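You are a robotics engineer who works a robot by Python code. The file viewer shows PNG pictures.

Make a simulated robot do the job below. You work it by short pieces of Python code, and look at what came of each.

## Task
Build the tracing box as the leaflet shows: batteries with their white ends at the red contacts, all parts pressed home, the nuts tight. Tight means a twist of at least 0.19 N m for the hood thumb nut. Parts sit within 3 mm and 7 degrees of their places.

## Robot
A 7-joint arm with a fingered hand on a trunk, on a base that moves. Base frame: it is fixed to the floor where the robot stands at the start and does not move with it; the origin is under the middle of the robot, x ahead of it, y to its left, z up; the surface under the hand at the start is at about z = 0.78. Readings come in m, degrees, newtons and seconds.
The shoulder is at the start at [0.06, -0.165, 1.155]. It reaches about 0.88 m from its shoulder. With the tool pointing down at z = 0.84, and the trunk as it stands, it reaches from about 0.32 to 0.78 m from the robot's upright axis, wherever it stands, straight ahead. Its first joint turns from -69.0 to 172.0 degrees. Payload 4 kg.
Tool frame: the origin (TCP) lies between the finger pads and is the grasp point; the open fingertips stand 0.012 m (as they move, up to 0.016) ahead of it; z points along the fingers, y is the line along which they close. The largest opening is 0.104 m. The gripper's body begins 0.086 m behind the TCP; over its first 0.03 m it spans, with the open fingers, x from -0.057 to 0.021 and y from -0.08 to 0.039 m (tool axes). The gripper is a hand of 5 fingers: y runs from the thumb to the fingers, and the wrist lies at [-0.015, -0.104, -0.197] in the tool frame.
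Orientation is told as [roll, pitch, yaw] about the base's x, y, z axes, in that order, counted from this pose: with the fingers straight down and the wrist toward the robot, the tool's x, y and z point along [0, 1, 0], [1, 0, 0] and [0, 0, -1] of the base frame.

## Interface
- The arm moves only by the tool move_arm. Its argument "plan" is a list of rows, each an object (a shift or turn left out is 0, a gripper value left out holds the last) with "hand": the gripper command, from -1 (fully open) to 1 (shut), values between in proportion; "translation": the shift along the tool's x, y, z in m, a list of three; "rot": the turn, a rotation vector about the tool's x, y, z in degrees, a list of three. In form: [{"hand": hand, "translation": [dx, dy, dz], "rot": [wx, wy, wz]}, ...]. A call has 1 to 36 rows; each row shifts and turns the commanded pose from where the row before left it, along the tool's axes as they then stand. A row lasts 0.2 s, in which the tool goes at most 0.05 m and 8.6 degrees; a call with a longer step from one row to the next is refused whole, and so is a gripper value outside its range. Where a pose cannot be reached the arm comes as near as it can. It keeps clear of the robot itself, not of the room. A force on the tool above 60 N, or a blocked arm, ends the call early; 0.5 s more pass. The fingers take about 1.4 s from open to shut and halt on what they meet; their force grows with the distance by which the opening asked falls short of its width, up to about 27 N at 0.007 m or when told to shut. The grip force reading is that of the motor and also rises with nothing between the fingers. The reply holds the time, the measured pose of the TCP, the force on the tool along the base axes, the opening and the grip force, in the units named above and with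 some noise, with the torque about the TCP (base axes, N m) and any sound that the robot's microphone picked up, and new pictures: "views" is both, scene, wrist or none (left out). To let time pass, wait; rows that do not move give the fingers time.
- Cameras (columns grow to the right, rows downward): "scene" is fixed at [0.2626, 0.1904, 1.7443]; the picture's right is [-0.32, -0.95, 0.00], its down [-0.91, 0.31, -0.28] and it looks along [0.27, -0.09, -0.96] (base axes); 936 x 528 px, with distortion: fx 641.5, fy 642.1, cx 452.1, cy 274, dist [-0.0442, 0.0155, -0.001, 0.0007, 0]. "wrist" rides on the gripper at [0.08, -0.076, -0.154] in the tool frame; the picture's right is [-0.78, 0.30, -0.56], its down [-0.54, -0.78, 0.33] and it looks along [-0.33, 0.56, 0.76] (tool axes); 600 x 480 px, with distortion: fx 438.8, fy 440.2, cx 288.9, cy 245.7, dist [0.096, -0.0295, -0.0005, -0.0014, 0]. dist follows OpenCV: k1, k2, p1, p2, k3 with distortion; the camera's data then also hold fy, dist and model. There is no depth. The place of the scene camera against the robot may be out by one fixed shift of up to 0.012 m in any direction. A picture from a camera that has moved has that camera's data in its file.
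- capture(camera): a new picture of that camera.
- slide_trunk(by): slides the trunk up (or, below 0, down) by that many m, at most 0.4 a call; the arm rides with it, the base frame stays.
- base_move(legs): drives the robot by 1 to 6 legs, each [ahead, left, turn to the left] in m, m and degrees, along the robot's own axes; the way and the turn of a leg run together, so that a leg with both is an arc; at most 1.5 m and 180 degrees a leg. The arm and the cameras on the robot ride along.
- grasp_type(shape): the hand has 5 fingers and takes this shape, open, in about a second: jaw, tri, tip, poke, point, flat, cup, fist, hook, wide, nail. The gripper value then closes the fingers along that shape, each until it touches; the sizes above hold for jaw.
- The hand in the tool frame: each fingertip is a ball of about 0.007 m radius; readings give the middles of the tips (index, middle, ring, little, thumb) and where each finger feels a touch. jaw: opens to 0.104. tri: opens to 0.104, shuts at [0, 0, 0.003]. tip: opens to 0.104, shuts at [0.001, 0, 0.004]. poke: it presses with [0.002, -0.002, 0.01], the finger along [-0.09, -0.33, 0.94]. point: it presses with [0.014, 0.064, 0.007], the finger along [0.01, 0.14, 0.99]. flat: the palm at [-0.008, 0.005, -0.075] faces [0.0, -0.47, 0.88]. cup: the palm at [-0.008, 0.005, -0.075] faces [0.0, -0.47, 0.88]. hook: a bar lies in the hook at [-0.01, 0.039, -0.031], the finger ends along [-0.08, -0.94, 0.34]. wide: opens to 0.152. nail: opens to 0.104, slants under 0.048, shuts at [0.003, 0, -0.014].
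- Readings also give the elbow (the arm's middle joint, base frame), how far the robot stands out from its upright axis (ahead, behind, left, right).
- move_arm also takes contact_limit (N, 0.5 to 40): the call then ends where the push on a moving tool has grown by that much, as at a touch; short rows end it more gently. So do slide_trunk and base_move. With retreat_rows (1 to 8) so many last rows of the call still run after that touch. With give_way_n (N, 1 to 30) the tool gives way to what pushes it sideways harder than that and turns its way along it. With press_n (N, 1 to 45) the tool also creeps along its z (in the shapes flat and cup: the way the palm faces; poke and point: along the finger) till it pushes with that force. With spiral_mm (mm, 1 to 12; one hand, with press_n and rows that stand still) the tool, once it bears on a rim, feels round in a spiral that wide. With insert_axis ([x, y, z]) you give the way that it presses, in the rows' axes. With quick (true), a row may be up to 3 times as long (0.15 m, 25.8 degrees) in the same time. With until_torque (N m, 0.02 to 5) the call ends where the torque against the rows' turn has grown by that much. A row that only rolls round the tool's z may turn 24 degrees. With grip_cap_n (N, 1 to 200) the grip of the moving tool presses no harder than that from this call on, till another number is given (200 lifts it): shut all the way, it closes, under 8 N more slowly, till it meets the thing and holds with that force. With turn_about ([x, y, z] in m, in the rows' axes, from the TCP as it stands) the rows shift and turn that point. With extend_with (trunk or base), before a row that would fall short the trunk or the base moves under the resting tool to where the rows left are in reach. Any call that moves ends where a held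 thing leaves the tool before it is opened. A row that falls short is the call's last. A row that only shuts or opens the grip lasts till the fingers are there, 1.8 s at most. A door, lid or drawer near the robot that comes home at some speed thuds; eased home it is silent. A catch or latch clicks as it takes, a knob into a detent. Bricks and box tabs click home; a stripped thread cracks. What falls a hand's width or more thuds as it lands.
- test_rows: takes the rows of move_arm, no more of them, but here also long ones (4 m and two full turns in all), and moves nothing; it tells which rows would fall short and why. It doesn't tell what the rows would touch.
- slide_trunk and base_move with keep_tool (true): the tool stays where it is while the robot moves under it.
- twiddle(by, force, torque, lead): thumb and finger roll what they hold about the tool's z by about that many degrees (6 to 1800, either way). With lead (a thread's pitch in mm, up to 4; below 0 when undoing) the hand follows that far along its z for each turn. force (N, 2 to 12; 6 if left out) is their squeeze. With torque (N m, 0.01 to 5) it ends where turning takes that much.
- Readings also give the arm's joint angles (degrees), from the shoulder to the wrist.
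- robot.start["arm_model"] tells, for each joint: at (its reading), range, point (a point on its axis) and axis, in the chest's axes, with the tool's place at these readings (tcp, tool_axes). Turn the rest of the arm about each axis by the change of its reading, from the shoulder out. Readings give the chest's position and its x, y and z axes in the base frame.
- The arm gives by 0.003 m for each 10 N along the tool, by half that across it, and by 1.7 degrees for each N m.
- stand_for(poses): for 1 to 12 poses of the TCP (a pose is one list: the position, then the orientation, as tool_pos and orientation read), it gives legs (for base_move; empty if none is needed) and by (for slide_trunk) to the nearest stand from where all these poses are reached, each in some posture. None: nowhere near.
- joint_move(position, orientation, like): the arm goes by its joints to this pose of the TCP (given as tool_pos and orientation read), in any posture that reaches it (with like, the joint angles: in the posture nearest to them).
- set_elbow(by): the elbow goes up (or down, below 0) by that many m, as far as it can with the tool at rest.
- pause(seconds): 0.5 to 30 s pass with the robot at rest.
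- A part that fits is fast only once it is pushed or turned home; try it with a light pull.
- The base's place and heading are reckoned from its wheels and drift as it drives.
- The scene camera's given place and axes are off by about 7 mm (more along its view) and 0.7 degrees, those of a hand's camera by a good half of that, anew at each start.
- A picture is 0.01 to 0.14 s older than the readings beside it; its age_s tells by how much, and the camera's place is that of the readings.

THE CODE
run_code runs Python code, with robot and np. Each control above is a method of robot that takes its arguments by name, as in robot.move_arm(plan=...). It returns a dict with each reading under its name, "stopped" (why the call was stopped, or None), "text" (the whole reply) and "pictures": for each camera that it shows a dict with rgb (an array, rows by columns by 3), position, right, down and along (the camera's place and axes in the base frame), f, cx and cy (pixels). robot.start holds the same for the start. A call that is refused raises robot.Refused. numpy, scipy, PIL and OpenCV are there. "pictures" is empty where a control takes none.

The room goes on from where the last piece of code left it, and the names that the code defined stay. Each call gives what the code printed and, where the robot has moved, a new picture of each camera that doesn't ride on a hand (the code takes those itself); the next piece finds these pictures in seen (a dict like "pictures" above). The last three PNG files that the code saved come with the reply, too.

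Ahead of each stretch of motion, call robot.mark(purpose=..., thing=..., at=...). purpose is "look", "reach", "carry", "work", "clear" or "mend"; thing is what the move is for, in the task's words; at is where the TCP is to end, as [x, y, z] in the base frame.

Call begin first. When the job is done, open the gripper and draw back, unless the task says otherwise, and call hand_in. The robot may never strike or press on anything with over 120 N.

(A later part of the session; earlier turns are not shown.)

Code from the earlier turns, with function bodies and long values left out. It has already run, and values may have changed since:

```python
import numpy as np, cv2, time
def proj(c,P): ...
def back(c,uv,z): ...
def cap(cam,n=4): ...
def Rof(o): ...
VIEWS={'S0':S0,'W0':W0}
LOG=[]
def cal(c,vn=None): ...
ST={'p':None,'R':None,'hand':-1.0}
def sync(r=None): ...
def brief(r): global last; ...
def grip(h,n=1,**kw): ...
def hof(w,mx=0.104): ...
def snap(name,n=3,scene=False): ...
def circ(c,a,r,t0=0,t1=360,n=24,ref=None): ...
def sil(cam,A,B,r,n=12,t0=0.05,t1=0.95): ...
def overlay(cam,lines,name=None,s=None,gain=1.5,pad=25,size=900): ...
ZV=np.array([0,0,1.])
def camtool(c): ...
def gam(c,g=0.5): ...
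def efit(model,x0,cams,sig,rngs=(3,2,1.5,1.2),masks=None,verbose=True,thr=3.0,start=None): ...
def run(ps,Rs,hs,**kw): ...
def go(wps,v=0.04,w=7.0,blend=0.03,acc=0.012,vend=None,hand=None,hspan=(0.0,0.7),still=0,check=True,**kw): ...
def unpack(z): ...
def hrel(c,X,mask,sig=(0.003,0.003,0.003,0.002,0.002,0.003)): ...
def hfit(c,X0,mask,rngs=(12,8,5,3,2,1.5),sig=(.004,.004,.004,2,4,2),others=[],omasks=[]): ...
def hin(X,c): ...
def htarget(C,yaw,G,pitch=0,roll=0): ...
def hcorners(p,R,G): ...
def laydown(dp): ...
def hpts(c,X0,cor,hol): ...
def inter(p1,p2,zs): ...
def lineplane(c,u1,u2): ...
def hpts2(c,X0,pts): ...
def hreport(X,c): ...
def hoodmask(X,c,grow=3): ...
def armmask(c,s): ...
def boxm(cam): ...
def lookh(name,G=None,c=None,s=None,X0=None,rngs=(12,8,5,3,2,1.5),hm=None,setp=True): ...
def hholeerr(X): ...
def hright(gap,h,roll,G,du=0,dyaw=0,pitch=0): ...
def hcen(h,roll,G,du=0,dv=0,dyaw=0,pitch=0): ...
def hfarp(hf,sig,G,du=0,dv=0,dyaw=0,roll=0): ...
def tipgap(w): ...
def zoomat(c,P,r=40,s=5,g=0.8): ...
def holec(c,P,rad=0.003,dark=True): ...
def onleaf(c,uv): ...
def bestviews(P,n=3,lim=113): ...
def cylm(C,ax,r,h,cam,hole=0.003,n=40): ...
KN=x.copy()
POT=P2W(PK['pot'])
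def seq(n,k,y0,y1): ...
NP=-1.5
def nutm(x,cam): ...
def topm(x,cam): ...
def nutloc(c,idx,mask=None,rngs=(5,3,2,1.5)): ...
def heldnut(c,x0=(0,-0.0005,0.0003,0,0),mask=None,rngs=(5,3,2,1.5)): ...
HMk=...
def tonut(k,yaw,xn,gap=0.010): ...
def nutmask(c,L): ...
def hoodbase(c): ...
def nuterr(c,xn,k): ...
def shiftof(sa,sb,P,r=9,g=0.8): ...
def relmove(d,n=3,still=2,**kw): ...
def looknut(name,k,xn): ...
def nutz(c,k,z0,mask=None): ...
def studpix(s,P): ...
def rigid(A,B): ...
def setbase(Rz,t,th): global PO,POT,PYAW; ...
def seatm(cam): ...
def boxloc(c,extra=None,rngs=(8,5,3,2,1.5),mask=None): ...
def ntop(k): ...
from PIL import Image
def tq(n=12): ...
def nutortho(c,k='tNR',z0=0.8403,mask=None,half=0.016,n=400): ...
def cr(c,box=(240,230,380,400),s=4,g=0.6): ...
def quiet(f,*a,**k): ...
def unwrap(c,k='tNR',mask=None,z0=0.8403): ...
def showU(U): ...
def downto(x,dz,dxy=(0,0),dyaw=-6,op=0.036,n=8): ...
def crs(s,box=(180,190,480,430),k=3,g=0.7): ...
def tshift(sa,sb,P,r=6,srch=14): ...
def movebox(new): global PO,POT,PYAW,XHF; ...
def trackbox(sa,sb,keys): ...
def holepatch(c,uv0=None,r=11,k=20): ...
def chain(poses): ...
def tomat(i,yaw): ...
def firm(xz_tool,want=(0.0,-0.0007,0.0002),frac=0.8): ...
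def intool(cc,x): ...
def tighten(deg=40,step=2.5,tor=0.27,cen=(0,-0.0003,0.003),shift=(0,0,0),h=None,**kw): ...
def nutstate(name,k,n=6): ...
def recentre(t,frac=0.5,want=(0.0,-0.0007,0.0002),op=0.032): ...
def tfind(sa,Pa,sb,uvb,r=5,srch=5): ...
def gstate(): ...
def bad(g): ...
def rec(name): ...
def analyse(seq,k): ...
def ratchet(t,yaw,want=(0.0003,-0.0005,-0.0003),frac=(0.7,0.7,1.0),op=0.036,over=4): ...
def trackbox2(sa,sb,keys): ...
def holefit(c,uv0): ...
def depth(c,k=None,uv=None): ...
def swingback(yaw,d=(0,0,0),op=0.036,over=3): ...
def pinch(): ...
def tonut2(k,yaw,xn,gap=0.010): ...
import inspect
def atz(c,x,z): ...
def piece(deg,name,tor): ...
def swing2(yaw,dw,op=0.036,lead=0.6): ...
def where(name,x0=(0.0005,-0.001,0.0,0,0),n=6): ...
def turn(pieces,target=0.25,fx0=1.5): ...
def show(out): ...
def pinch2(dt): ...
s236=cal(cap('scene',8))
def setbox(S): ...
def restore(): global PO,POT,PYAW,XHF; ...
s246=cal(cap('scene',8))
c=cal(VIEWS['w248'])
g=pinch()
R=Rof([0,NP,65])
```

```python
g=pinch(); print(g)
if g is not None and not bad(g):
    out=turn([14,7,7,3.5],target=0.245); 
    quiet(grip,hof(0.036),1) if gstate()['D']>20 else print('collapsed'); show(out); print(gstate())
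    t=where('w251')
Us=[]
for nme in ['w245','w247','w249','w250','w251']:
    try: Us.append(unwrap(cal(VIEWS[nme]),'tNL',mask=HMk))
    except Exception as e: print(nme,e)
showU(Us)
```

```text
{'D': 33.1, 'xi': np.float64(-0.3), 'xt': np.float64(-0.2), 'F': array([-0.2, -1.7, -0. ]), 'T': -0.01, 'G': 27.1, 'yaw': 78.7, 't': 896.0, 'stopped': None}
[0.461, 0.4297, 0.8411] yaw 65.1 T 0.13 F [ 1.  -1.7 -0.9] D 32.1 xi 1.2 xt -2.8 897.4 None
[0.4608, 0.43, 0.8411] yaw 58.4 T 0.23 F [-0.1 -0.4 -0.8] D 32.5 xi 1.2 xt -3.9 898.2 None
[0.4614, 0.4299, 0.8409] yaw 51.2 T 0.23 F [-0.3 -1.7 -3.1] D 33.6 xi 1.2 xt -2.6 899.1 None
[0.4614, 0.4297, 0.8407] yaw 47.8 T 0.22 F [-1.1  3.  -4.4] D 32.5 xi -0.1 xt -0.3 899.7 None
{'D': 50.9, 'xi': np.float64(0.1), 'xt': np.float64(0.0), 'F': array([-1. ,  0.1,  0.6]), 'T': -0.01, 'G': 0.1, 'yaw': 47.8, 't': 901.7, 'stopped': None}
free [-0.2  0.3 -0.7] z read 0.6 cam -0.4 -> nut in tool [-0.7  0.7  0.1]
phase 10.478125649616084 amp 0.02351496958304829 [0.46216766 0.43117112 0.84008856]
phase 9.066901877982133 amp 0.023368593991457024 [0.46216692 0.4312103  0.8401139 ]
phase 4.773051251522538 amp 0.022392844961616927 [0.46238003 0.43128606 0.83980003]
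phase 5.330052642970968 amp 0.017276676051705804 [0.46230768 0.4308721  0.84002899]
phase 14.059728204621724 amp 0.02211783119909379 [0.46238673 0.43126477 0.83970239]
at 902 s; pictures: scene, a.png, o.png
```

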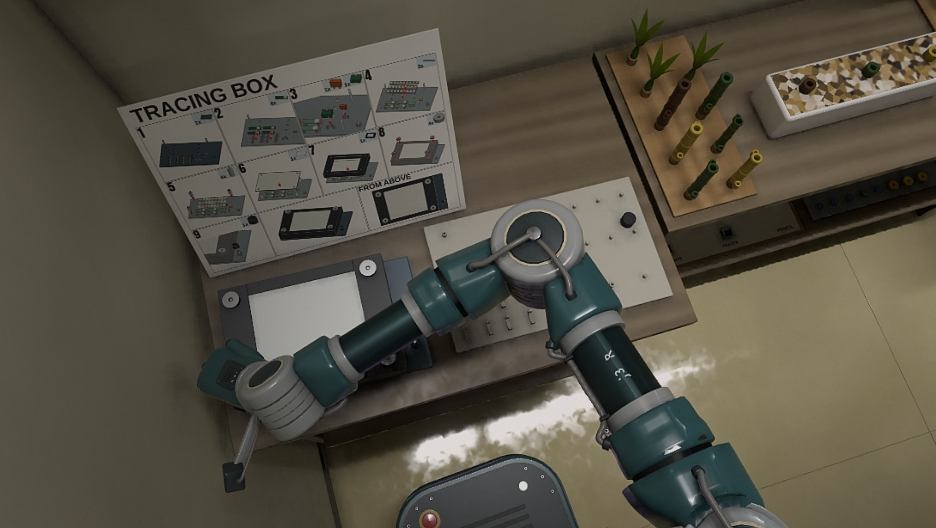

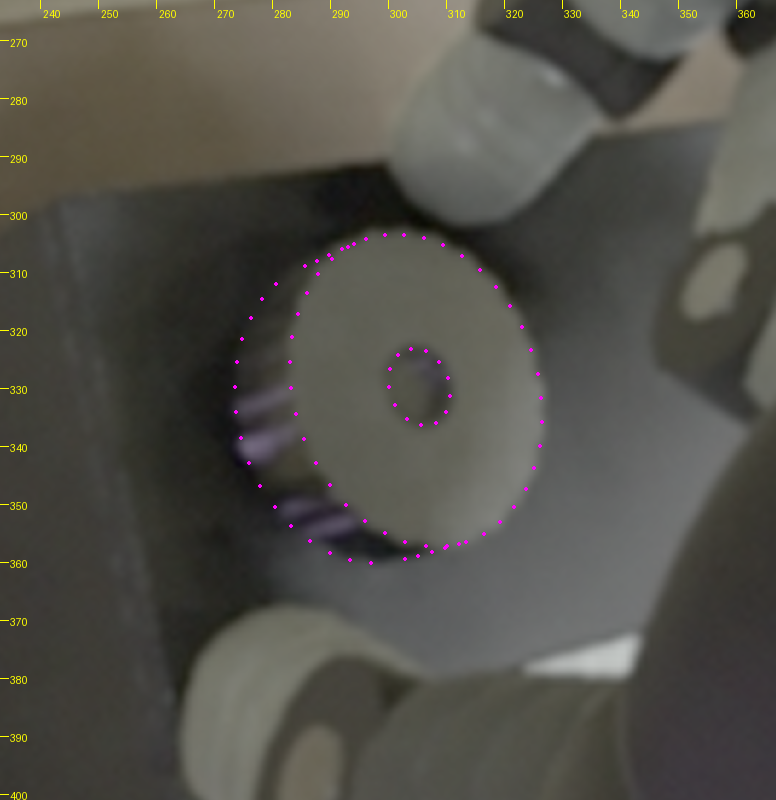

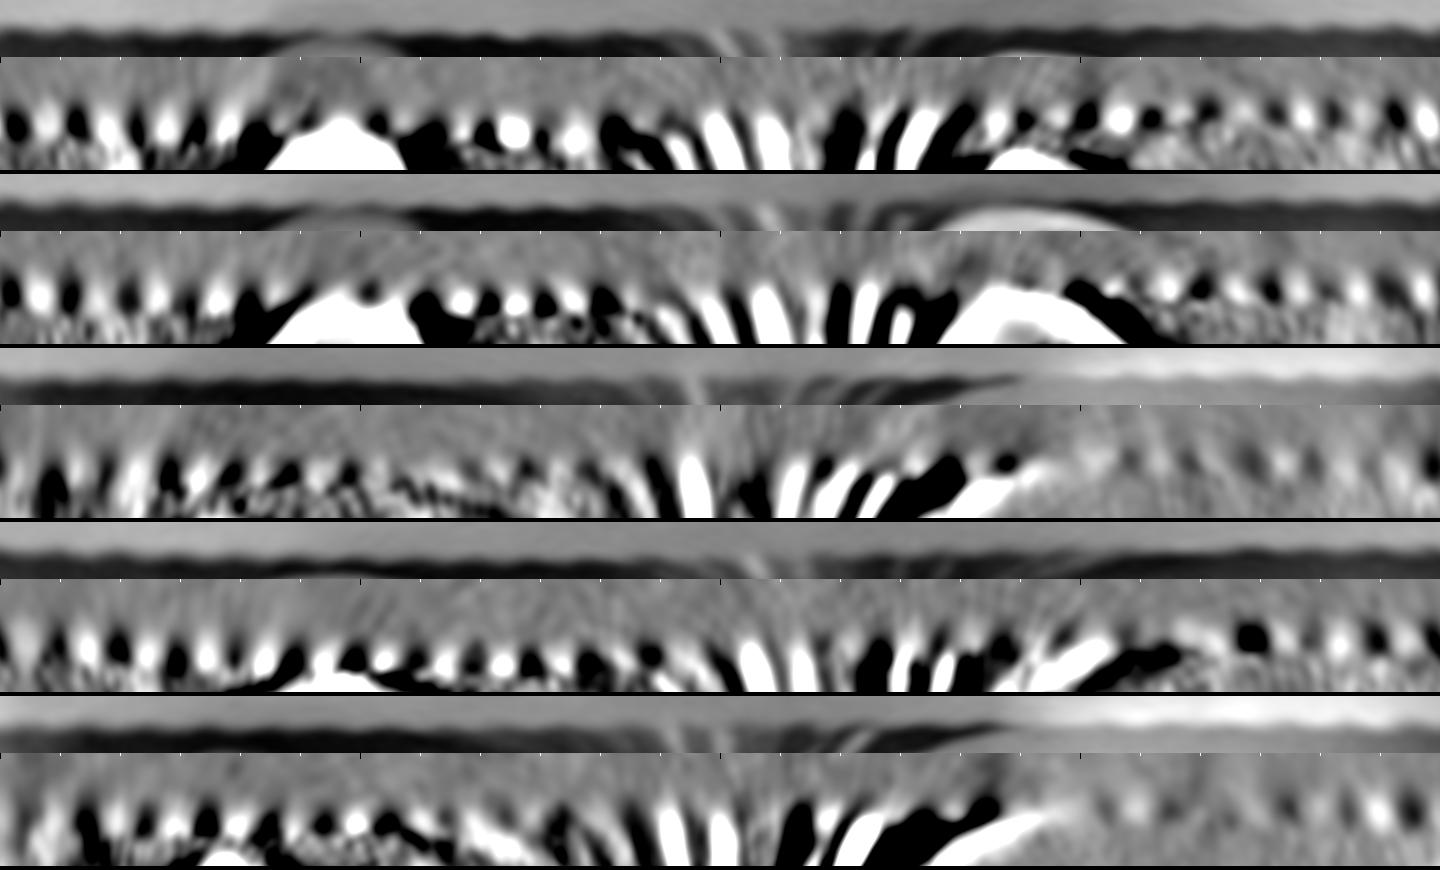

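```python
s251=cal(cap('scene',8)); print(trackbox2(s246,s251,['tFR','tFL']))
ims=[gam(cal(VIEWS[n]),0.8)['rgb'] for n in ('w222','w210')]
Image.fromarray(np.hstack(ims).astype(np.uint8)).resize((1800,720),Image.LANCZOS).save('w.png')
a=cr(s236,(200,205,330,275),8); b=cr(s236,(360,165,460,235),8)
Image.fromarray(np.hstack([a,b])).save('o.png')
Image.fromarray(cr(s251,(600,195,660,245),12)).save('a.png')
```

```text
tFR [-0. -0.  0.] 0.99
tFL [-0. -0.  0.] 1.0
{'tFR': array([0.5765    , 0.21165   , 0.83837245]), 'tFL': array([0.59765371, 0.4169468 , 0.83837245])}
at 902 s; pictures: w.png, o.png, a.png
```

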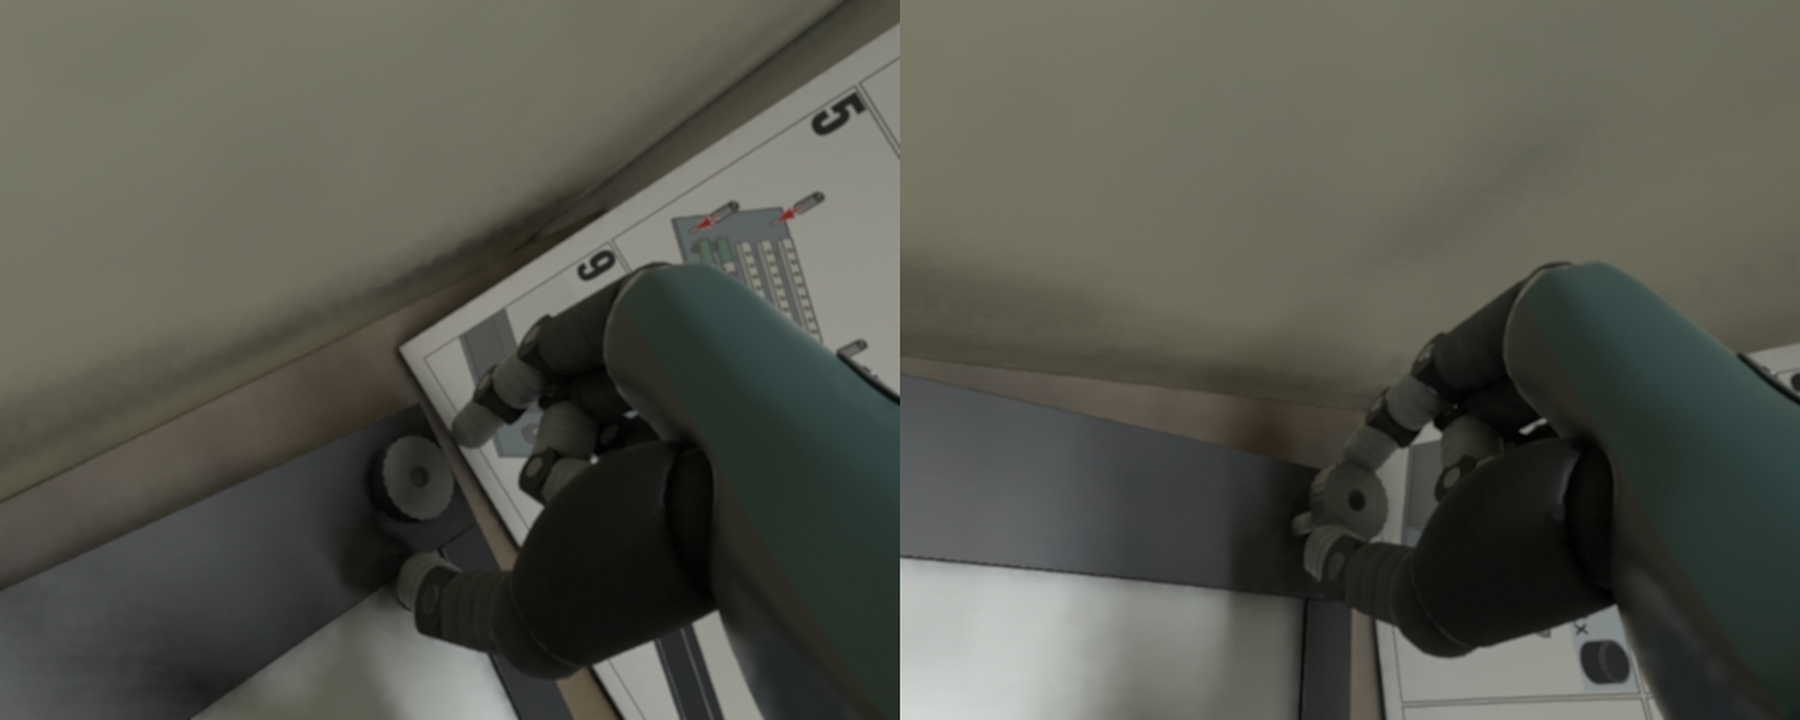

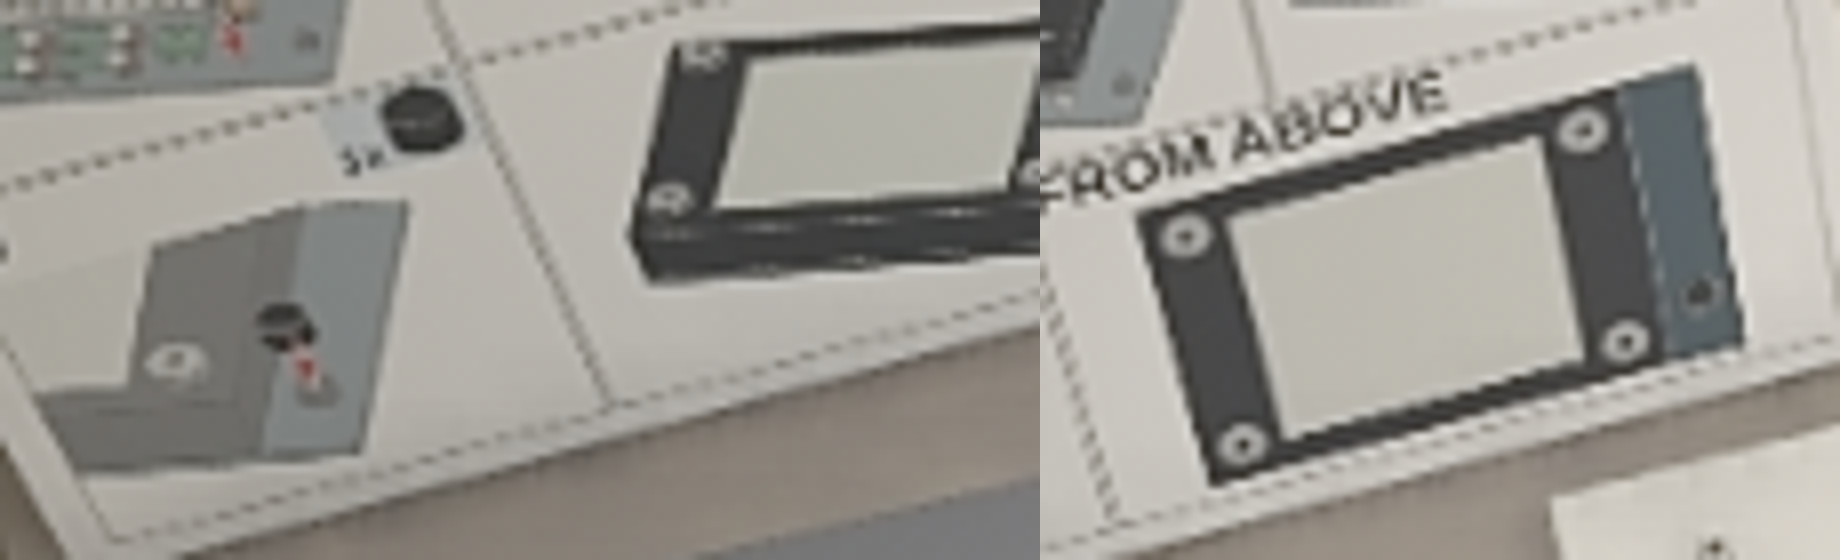

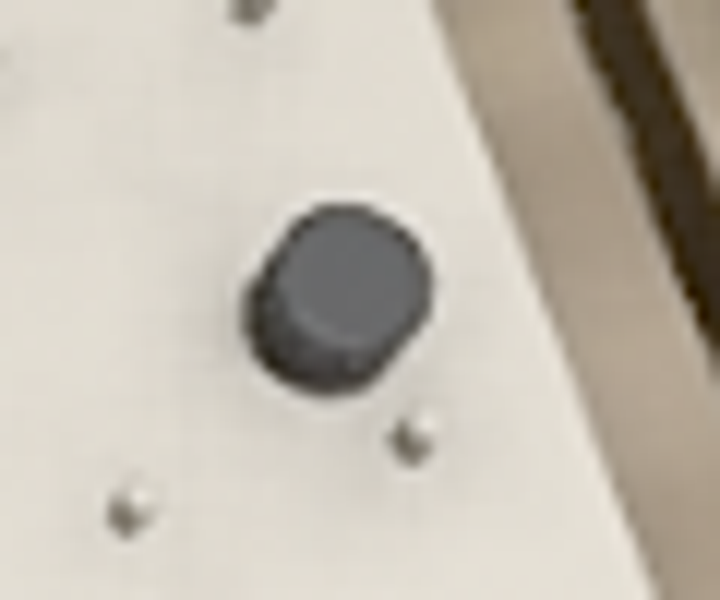

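```python
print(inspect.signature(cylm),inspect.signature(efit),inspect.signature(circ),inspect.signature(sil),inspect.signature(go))
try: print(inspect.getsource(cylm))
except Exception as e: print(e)
print(KN,POT)
def km(x,cam): 
    return circ(cam,np.r_[x[0],x[1],x[2]],x[3]) if False else None
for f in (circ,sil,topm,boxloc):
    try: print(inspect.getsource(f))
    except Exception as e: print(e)
sync()
for yw in (-35,-25):
    print(chain([(ST['p']+[0,0,0.028],ST['R']),(np.r_[0.49,0.03,0.868],Rof([0,NP,-5])),(KN+[0,0,0.03],Rof([0,NP,yw])),(KN+[0,0,-0.002],Rof([0,NP,yw])),(KN+[0,0,0.04],Rof([0,NP,yw])),(np.r_[0.475,0.05,0.86],Rof([0,NP,-15])),(POT+[0,0,0.04],Rof([0,NP,-6])),(POT+[0,0,0.003],Rof([0,NP,-6]))])[:200])
```

```text
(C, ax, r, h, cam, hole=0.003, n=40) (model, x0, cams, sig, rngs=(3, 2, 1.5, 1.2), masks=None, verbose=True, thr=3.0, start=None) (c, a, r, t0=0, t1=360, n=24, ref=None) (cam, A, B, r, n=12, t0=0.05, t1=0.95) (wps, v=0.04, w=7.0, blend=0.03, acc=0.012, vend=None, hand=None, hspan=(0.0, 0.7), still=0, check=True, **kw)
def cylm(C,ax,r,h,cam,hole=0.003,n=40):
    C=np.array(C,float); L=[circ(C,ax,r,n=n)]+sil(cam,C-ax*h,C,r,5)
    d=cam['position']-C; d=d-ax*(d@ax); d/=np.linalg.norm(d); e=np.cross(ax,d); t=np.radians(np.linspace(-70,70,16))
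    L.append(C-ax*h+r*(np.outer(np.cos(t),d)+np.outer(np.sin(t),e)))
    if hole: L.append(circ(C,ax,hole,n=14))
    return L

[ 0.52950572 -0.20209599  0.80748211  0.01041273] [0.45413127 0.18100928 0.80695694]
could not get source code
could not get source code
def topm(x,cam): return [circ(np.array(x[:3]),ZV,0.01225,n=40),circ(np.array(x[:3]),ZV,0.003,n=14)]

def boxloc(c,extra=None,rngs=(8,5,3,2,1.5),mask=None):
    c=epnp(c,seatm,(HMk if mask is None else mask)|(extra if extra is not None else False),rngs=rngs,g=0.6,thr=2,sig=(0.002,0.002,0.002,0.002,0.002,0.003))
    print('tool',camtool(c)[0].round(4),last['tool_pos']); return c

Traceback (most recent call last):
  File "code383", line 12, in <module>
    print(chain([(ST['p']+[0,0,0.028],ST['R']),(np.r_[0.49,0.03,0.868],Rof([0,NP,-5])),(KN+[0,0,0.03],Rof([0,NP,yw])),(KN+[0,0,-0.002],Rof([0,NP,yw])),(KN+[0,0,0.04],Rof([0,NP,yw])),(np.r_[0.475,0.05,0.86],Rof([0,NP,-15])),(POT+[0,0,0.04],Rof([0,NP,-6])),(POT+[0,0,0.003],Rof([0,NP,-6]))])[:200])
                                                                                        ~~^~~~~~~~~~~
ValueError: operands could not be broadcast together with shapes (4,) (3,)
at 902 s; pictures: none, as the robot has not moved
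```

```python
K3=KN[:3].copy(); KR=KN[3]
for yw in (-35,-25):
    print(chain([(ST['p']+[0,0,0.028],ST['R']),(np.r_[0.49,0.03,0.868],Rof([0,NP,-5])),(K3+[0,0,0.03],Rof([0,NP,yw])),(K3+[0,0,-0.002],Rof([0,NP,yw])),(K3+[0,0,0.04],Rof([0,NP,yw])),(np.r_[0.475,0.05,0.86],Rof([0,NP,-15])),(POT+[0,0,0.04],Rof([0,NP,-6])),(POT+[0,0,0.003],Rof([0,NP,-6]))])[:200])
# views in which the pot (at its first place) is large and in frame
POT0=np.array([0.4655,0.165,0.807])
cand=[]
for n,c in VIEWS.items():
    try:
        cc=cal(c); t=c['read']['time_s']
        if t<440:
            d=np.linalg.norm(cc['position']-POT0); uv=proj(cc,np.array([POT0]))[0]
            if 20<uv[0]<420 and 20<uv[1]<460 and d<0.3 and (POT0-cc['position'])@cc['along']>0.1: cand.append((d,n,uv.round(),t))
    except Exception as e: pass
cand.sort(key=lambda a:a[0]); print(cand[:16])
ims=[]
for d,n,uv,t in cand[:12]:
    x,y=int(uv[0]),int(uv[1]); im=np.pad(gam(cal(VIEWS[n]),0.7)['rgb'],((50,50),(50,50),(0,0)))[y:y+100,x:x+100]
    ims.append(np.array(Image.fromarray(im.astype(np.uint8)).resize((300,300),Image.LANCZOS)))
while len(ims)%4: ims.append(np.zeros_like(ims[0]))
Image.fromarray(np.vstack([np.hstack(ims[i:i+4]) for i in range(0,len(ims),4)])).save('w.png')
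```

```text
every row is in reach
every row is in reach
[(np.float64(0.17256972289780775), 'W36b', array([126., 264.]), 86.8), (np.float64(0.17268242724392918), 'W36', array([127., 263.]), 85.3), (np.float64(0.18573780277098068), 'W4', array([165., 181.]), 9.2), (np.float64(0.18936240593344622), 'W6', array([174., 201.]), 14.5), (np.float64(0.18984575004370716), 'W35', array([104., 276.]), 84.1), (np.float64(0.1909469475760239), 'W5', array([171., 202.]), 11.8), (np.float64(0.21336681128514964), 'W60', array([373., 455.]), 150.1), (np.float64(0.21504810818842965), 'W3', array([140., 210.]), 7.7), (np.float64(0.21999722011687248), 'W59', array([359., 453.]), 148.3), (np.float64(0.22642161304124953), 'W99b', array([355., 409.]), 261.1), (np.float64(0.2285745771605502), 'W57', array([337., 460.]), 145.5), (np.float64(0.2574202063845127), 'W144', array([336., 374.]), 384.2), (np.float64(0.259503330692264), 'W143', array([333., 374.]), 384.2), (np.float64(0.2607514853942962), 'W48', array([411., 407.]), 127.1), (np.float64(0.26144517449238314), 'W142', array([331., 375.]), 383.0), (np.float64(0.2643854791982059), 'W49', array([413., 406.]), 127.7)]
at 902 s; pictures: scene, w.png
```

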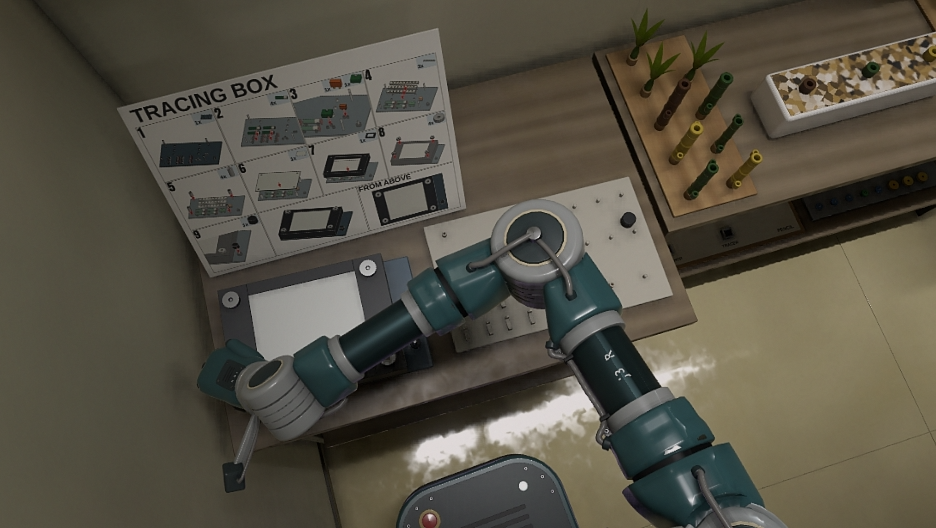

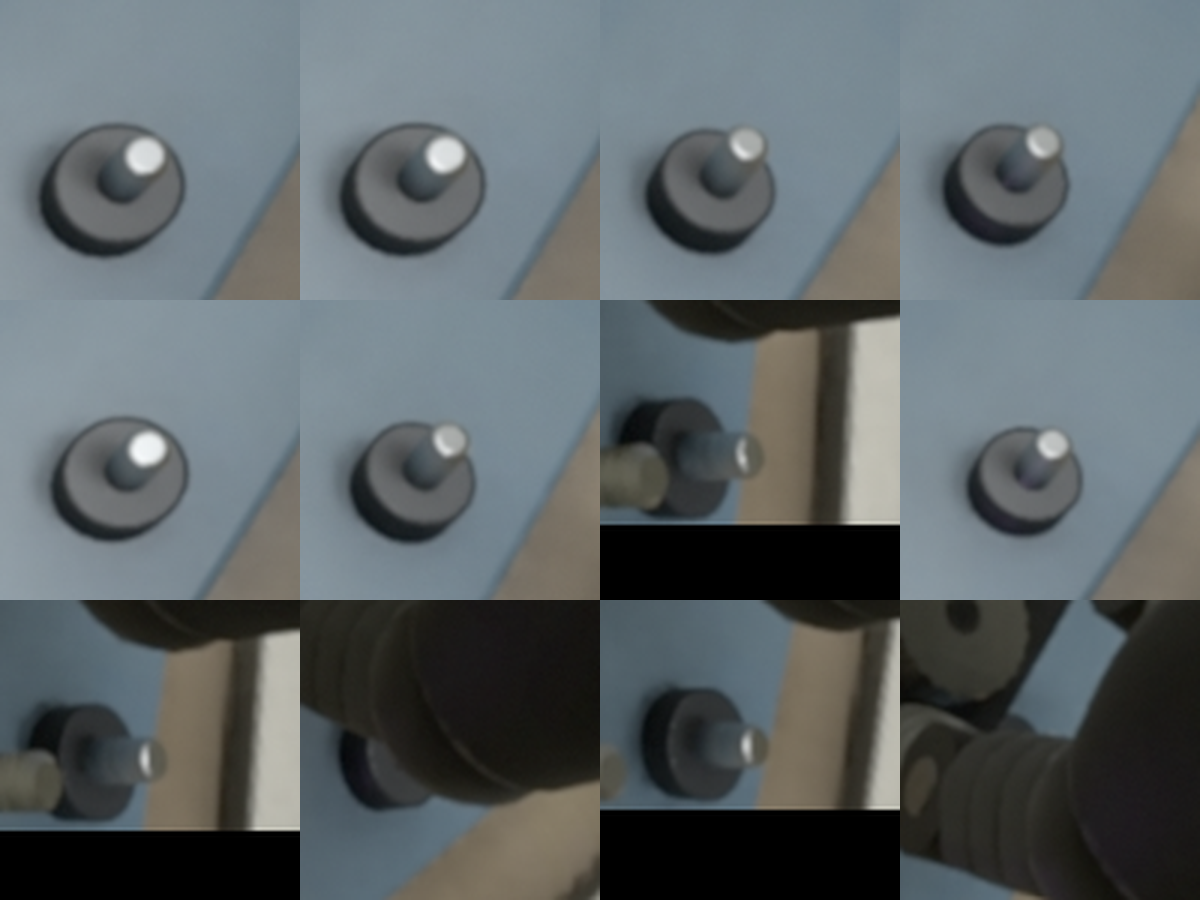

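```python
def potm(x,cam):
    # x: X,Y,zbody,zshaft,rb,rs
    Cb=np.r_[x[0],x[1],x[2]]; Cs=np.r_[x[0],x[1],x[3]]
    L=cylm(Cb,ZV,x[4],x[2]-0.789,cam,hole=0)+cylm(Cs,ZV,x[5],x[3]-x[2],cam,hole=0,n=16)
    return L
c=cal(VIEWS['W36']); 
for nme,uv in (('W36',(125.5,265)),('W4',(163.5,179.3)),('W60',(370.5,456.5))):
    c=cal(VIEWS[nme]); P=back(c,uv,0.807)
    x=efit(potm,np.r_[P[0],P[1],0.796,0.807,0.009,0.003],[gam(c,0.7)],[0.002,0.002,0.002,0.002,0.001,0.0005],rngs=(3,2,1.5),thr=1.5,verbose=False)
    print(nme,x.round(4))
    overlay(gam(c,0.7),potm(x,c),{'W36':'a.png','W4':'o.png','W60':'w.png'}[nme],gain=1.1,size=450,pad=15)
```

```text
W36 [0.4647 0.1654 0.7942 0.8067 0.0081 0.0023]
W4 [0.4658 0.1659 0.7966 0.8063 0.0079 0.0029]
W60 [0.4648 0.1663 0.7965 0.8082 0.0079 0.0028]
at 902 s; pictures: a.png, o.png, w.png
```

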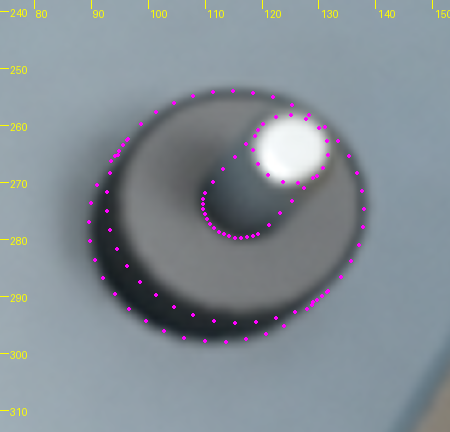

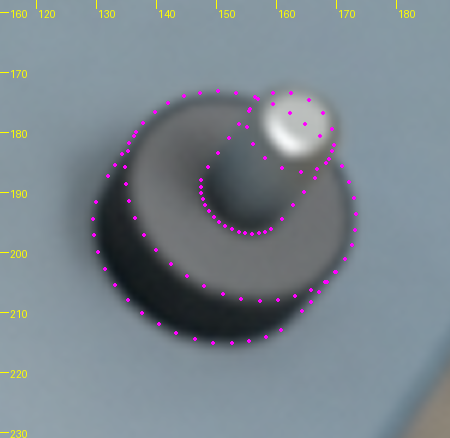

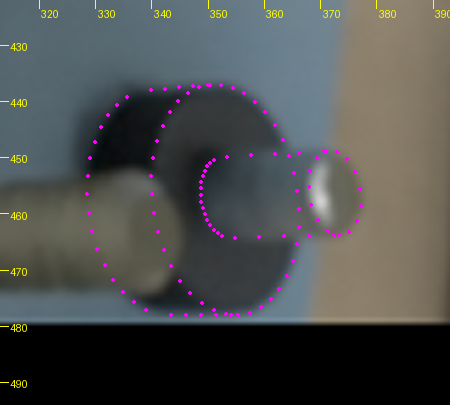

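```python
robot.mark(purpose='reach',thing='knob',at=[float(v) for v in K3+[0,0,-0.002]])
sync(); pa,Ra=ST['p'].copy(),ST['R'].copy(); Rb=Rof([0,NP,-35]); hov=K3+[0,0,0.022]
wps=[(pa+[0,0,0.028],Ra),(np.r_[0.472,0.30,0.870],Rof([0,NP,30])),(np.r_[0.497,0.03,0.868],Rof([0,NP,-8])),(hov+[0,0,0.014],Rb),(hov,Rb)]
r=go(wps,v=0.04,blend=0.025,still=2)
c=cal(snap('w252',n=6))
def knm(x,cam): return cylm(np.array(x[:3]),ZV,x[3],x[2]-0.789,cam,hole=0)
overlay(gam(c,0.7),knm(KN,c),'a.png',gain=1.1,size=700,pad=50)
```

```text
time_s: 906.9 | tool_pos: [0.5253, -0.2052, 0.8305] | orientation: [0.0, -1.5, -35.2] | wrist_force: [0.2, -0.7, -0.2] | mean force: [-0.24, -0.04, 0.05] | torque: [0.0, 0.01, 0.0] | opening: 0.0365 | gripper_force: 0.2 | fingertips: [[0.0001, 0.0248, 0.0043], [-0.0086, -0.0044, -0.0477], [-0.0247, -0.007, -0.0558], [-0.0368, -0.0079, -0.0625], [0.0, -0.0261, 0.0038]] | joint angles: [73.2, 79.6, -96.3, 118.6, -145.4, 67.5, -88.5] | elbow: [0.1862, -0.3348, 1.1344] | joints allow a turn about the tool's z of: [290.0, -50.0]
   err mm [-4.2 -3.1  1. ] deg [ 0.   0.  -0.2]
mount [ 0.0794 -0.0762 -0.1547] [ 0.13 -0.05 -0.09]
at 907 s; pictures: scene, a.png
```

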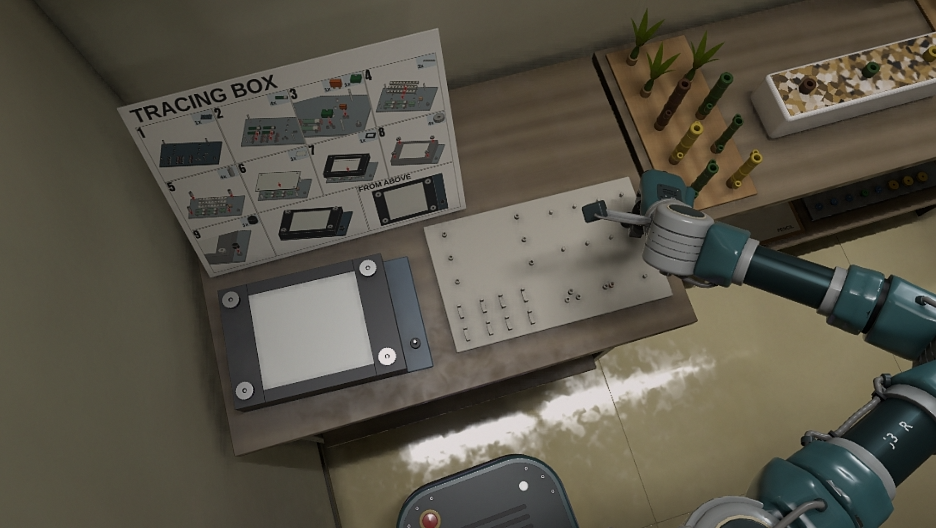

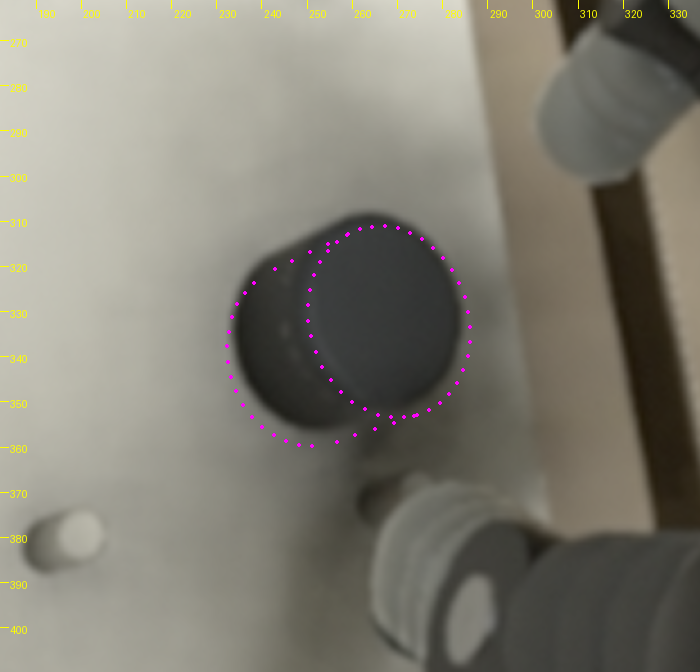

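```python
c=cal(cap('wrist',12)); c['read']=LOG[-1]; VIEWS['w252b']=c
x=efit(knm,np.r_[0.5305,-0.2015,0.8055,0.0104],[gam(c,0.6)],[0.002,0.002,0.003,0.001],masks=[HMk],rngs=(5,3,2,1.5),thr=1.0,verbose=False)
p,R=camtool(c); print(x.round(4),'in tool',(R.T@(x[:3]-p)*1000).round(1),p.round(4),last['tool_pos'])
overlay(gam(c,0.5),knm(x,c),'a.png',gain=1.1,size=700,pad=20)
im=cr(c,(222,298,296,366),12).astype(float); im=np.clip((im-20)/(75-20),0,1)*255
Image.fromarray(im.astype(np.uint8)).save('w.png')
KN2=x.copy()
```

```text
[ 0.5314 -0.2035  0.804   0.0107] in tool [ 5.3  3.4 27.1] [ 0.525  -0.2055  0.831 ] [0.5253, -0.2052, 0.8305]
at 907 s; pictures: a.png, w.png
```

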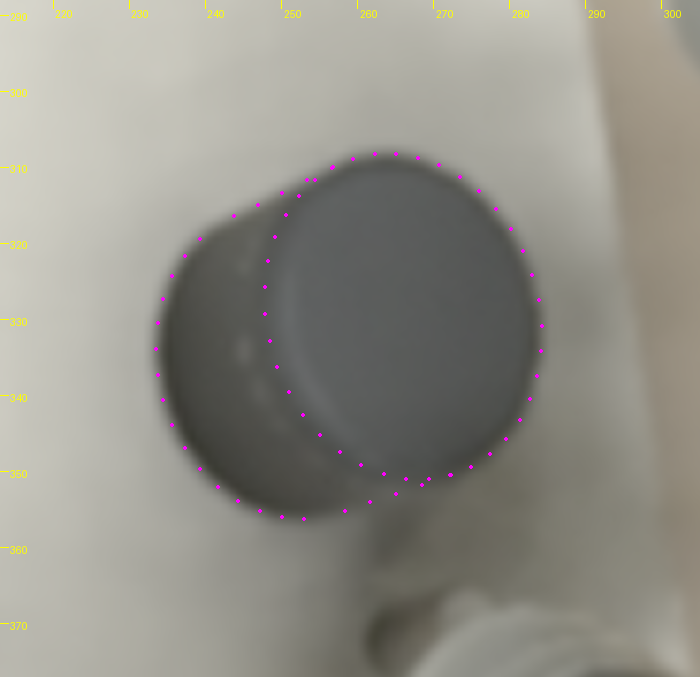

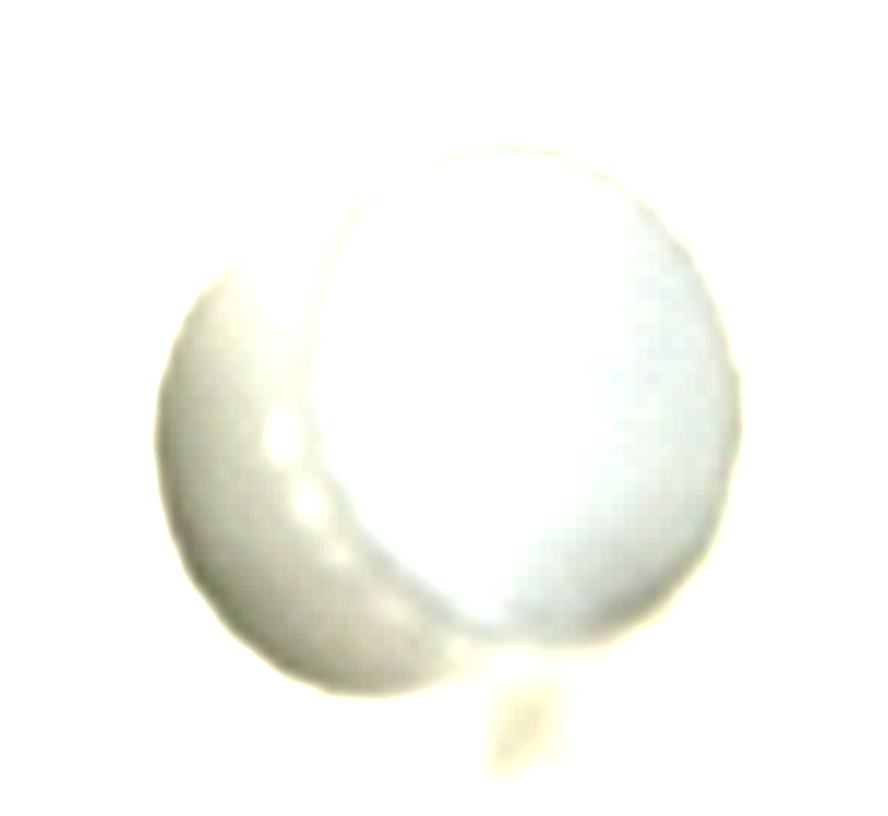

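```python
raw=c['rgb'][298:366,222:296].astype(float); g_=raw.mean(2); lo,hi=np.percentile(g_[g_<80],[1,95])
im=np.clip((g_-lo+3)/(hi-lo+10),0,1)*255
Image.fromarray(im.astype(np.uint8)).resize((74*11,68*11),Image.BICUBIC).save('w.png')
ic=VIEWS['w210']['rgb'][410:470,440:495].astype(float).mean(2); lo,hi=np.percentile(ic,[1,60])
Image.fromarray((np.clip((ic-lo)/(hi-lo),0,1)*255).astype(np.uint8)).resize((55*11,60*11),Image.BICUBIC).rotate(-90,expand=True).save('a.png')
```

```text
at 907 s; pictures: w.png, a.png
```

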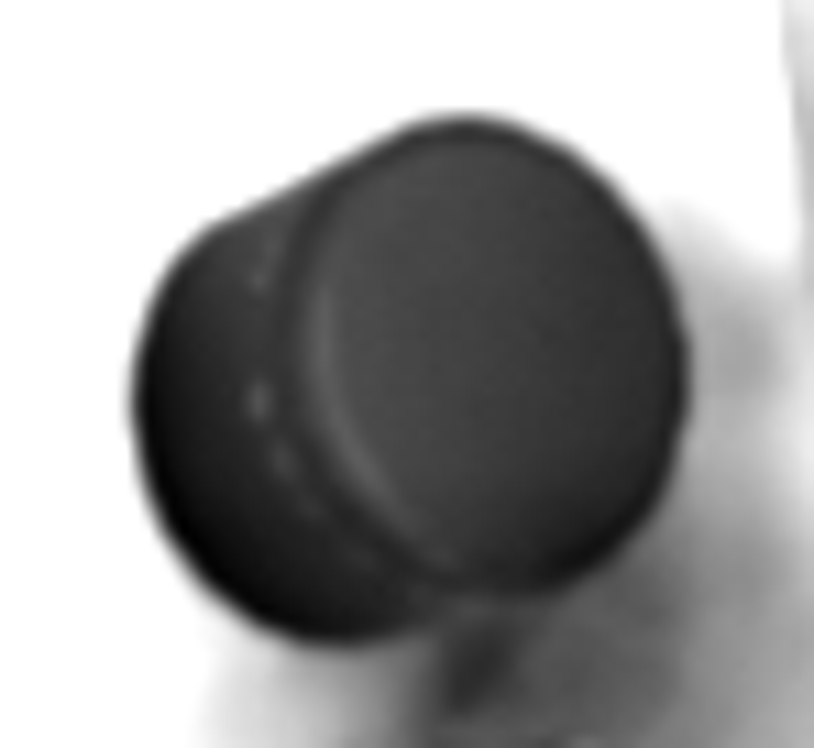

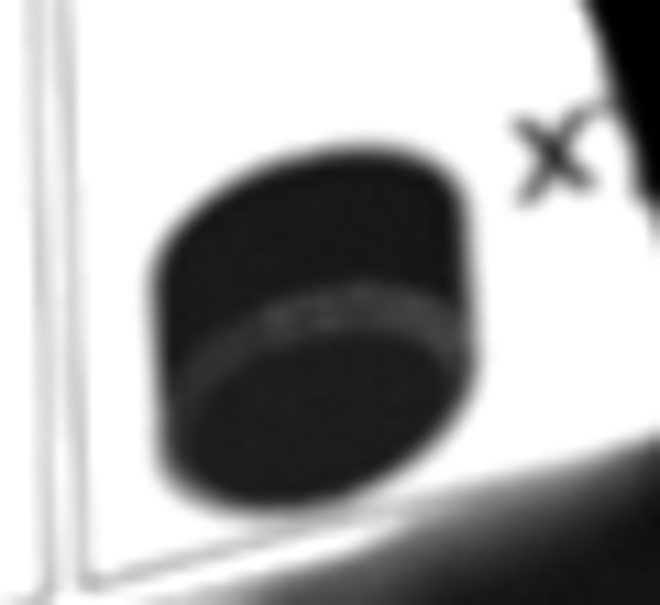

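```python
peg=back(c,(265.5,372),0.789); print('peg',peg.round(4))
for yw in (-35,-42): print(yw,(Rof([0,0,yw]).T@(peg-KN2[:3])*1000).round(1))
sync(); pa,Ra=ST['p'].copy(),ST['R'].copy()
d=np.array([0.0032,-0.0004,-0.019])
fs=[0.15,0.45,0.8,1,1]
r=run([pa+d*[min(1,f*1.6),min(1,f*1.6),f] for f in fs],[Rof([0,NP,-35-6*min(1,f*1.3)]) for f in fs],[hof(0.036)]*5,contact_limit=4)
def knobloc(name,x0,n=6):
    c=cal(snap(name,n=n))
    x=efit(knm,np.array(x0,float),[gam(c,0.6)],[0.002,0.002,0.0006,0.0003],masks=[HMk],rngs=(5,3,2,1.5),thr=1.0,verbose=False)
    p,R=camtool(c); t=R.T@(x[:3]-p); print(x.round(4),'in tool',(t*1000).round(1),p.round(4),last['tool_pos'])
    overlay(gam(c,0.6),knm(x,c),'a.png',gain=1.1,size=700,pad=45); return x,t
x,t=knobloc('w253',KN2)
```

```text
peg [ 0.5119 -0.2076  0.789 ]
-35 [-14.6 -13.7  15. ]
-42 [-16.1 -11.8  15. ]
time_s: 908.4 | tool_pos: [0.5291, -0.2025, 0.8115] | orientation: [-0.1, -2.0, -41.0] | wrist_force: [0.0, -0.4, 0.3] | torque: [-0.02, 0.0, 0.0] | opening: 0.0365 | gripper_force: 0.1 | fingertips: [[0.0001, 0.0248, 0.0043], [-0.0086, -0.0044, -0.0477], [-0.0247, -0.007, -0.0558], [-0.0368, -0.0079, -0.0625], [0.0, -0.0261, 0.0038]] | joint angles: [71.1, 75.9, -96.7, 116.4, -147.6, 71.4, -81.1] | elbow: [0.2051, -0.3276, 1.1222] | joints allow a turn about the tool's z of: [290.0, -50.0]
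   err mm [0.6 3.1 0. ] deg [-0.4  -0.31 -0.  ]
mount [ 0.0798 -0.0749 -0.1551] [-0.1  -0.02 -0.02]
[ 0.5308 -0.2023  0.8031  0.0109] in tool [1.6 0.2 9.2] [ 0.5293 -0.2031  0.8123] [0.5291, -0.2025, 0.8115]
at 908 s; pictures: scene, a.png
```

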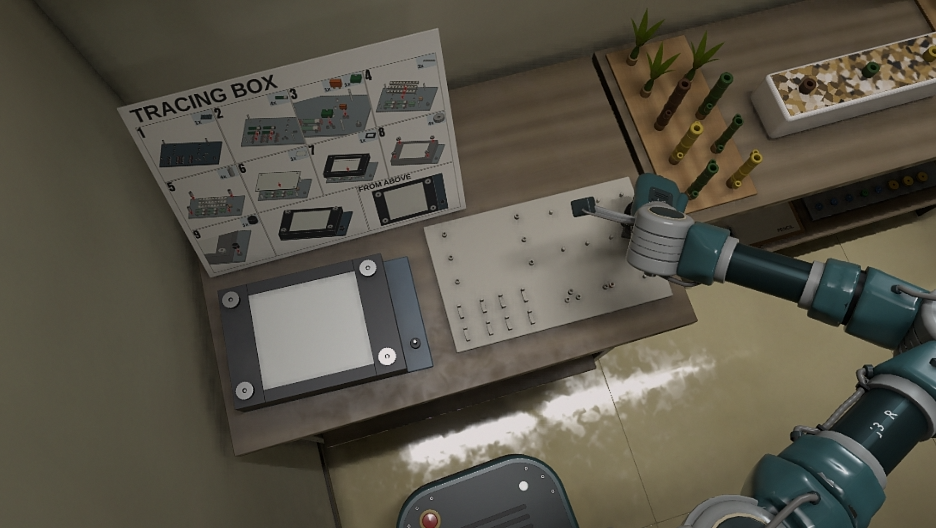

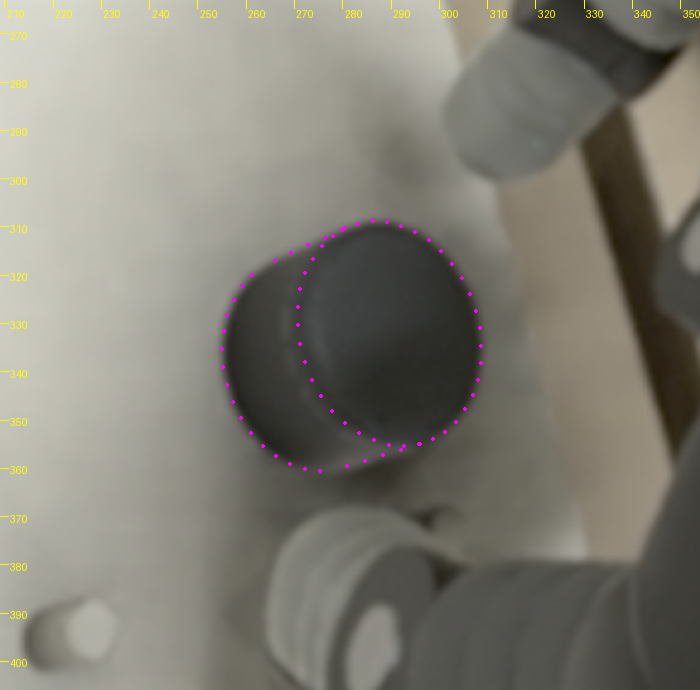

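```python
sync(); R=ST['R'].copy()
r=relmove(R@np.array([0.0014,0.0,0.0085]),n=2,still=2,contact_limit=4)
x,t=knobloc('w254',x)
```

```text
time_s: 909.3 | tool_pos: [0.5309, -0.2023, 0.8039] | orientation: [-0.2, -1.9, -41.0] | wrist_force: [-0.2, 0.3, -0.2] | mean force: [0.14, -0.01, -0.05] | torque: [0.0, 0.01, -0.01] | opening: 0.0365 | gripper_force: 0.1 | fingertips: [[0.0001, 0.0248, 0.0043], [-0.0086, -0.0044, -0.0477], [-0.0247, -0.007, -0.0558], [-0.0368, -0.0079, -0.0625], [0.0, -0.0261, 0.0038]] | joint angles: [70.3, 75.2, -97.0, 115.6, -148.4, 70.8, -80.3] | elbow: [0.2053, -0.3283, 1.1194] | joints allow a turn about the tool's z of: [290.0, -50.0]
   err mm [ 0.7 -0.7  0.9] deg [-0.01  0.14 -0.  ]
mount [ 0.0794 -0.0765 -0.1553] [0.03 0.07 0.04]
[ 0.5295 -0.203   0.8029  0.011 ] in tool [-0.8 -0.1  2.1] [ 0.53   -0.2025  0.805 ] [0.5309, -0.2023, 0.8039]
at 909 s; pictures: scene, a.png
```

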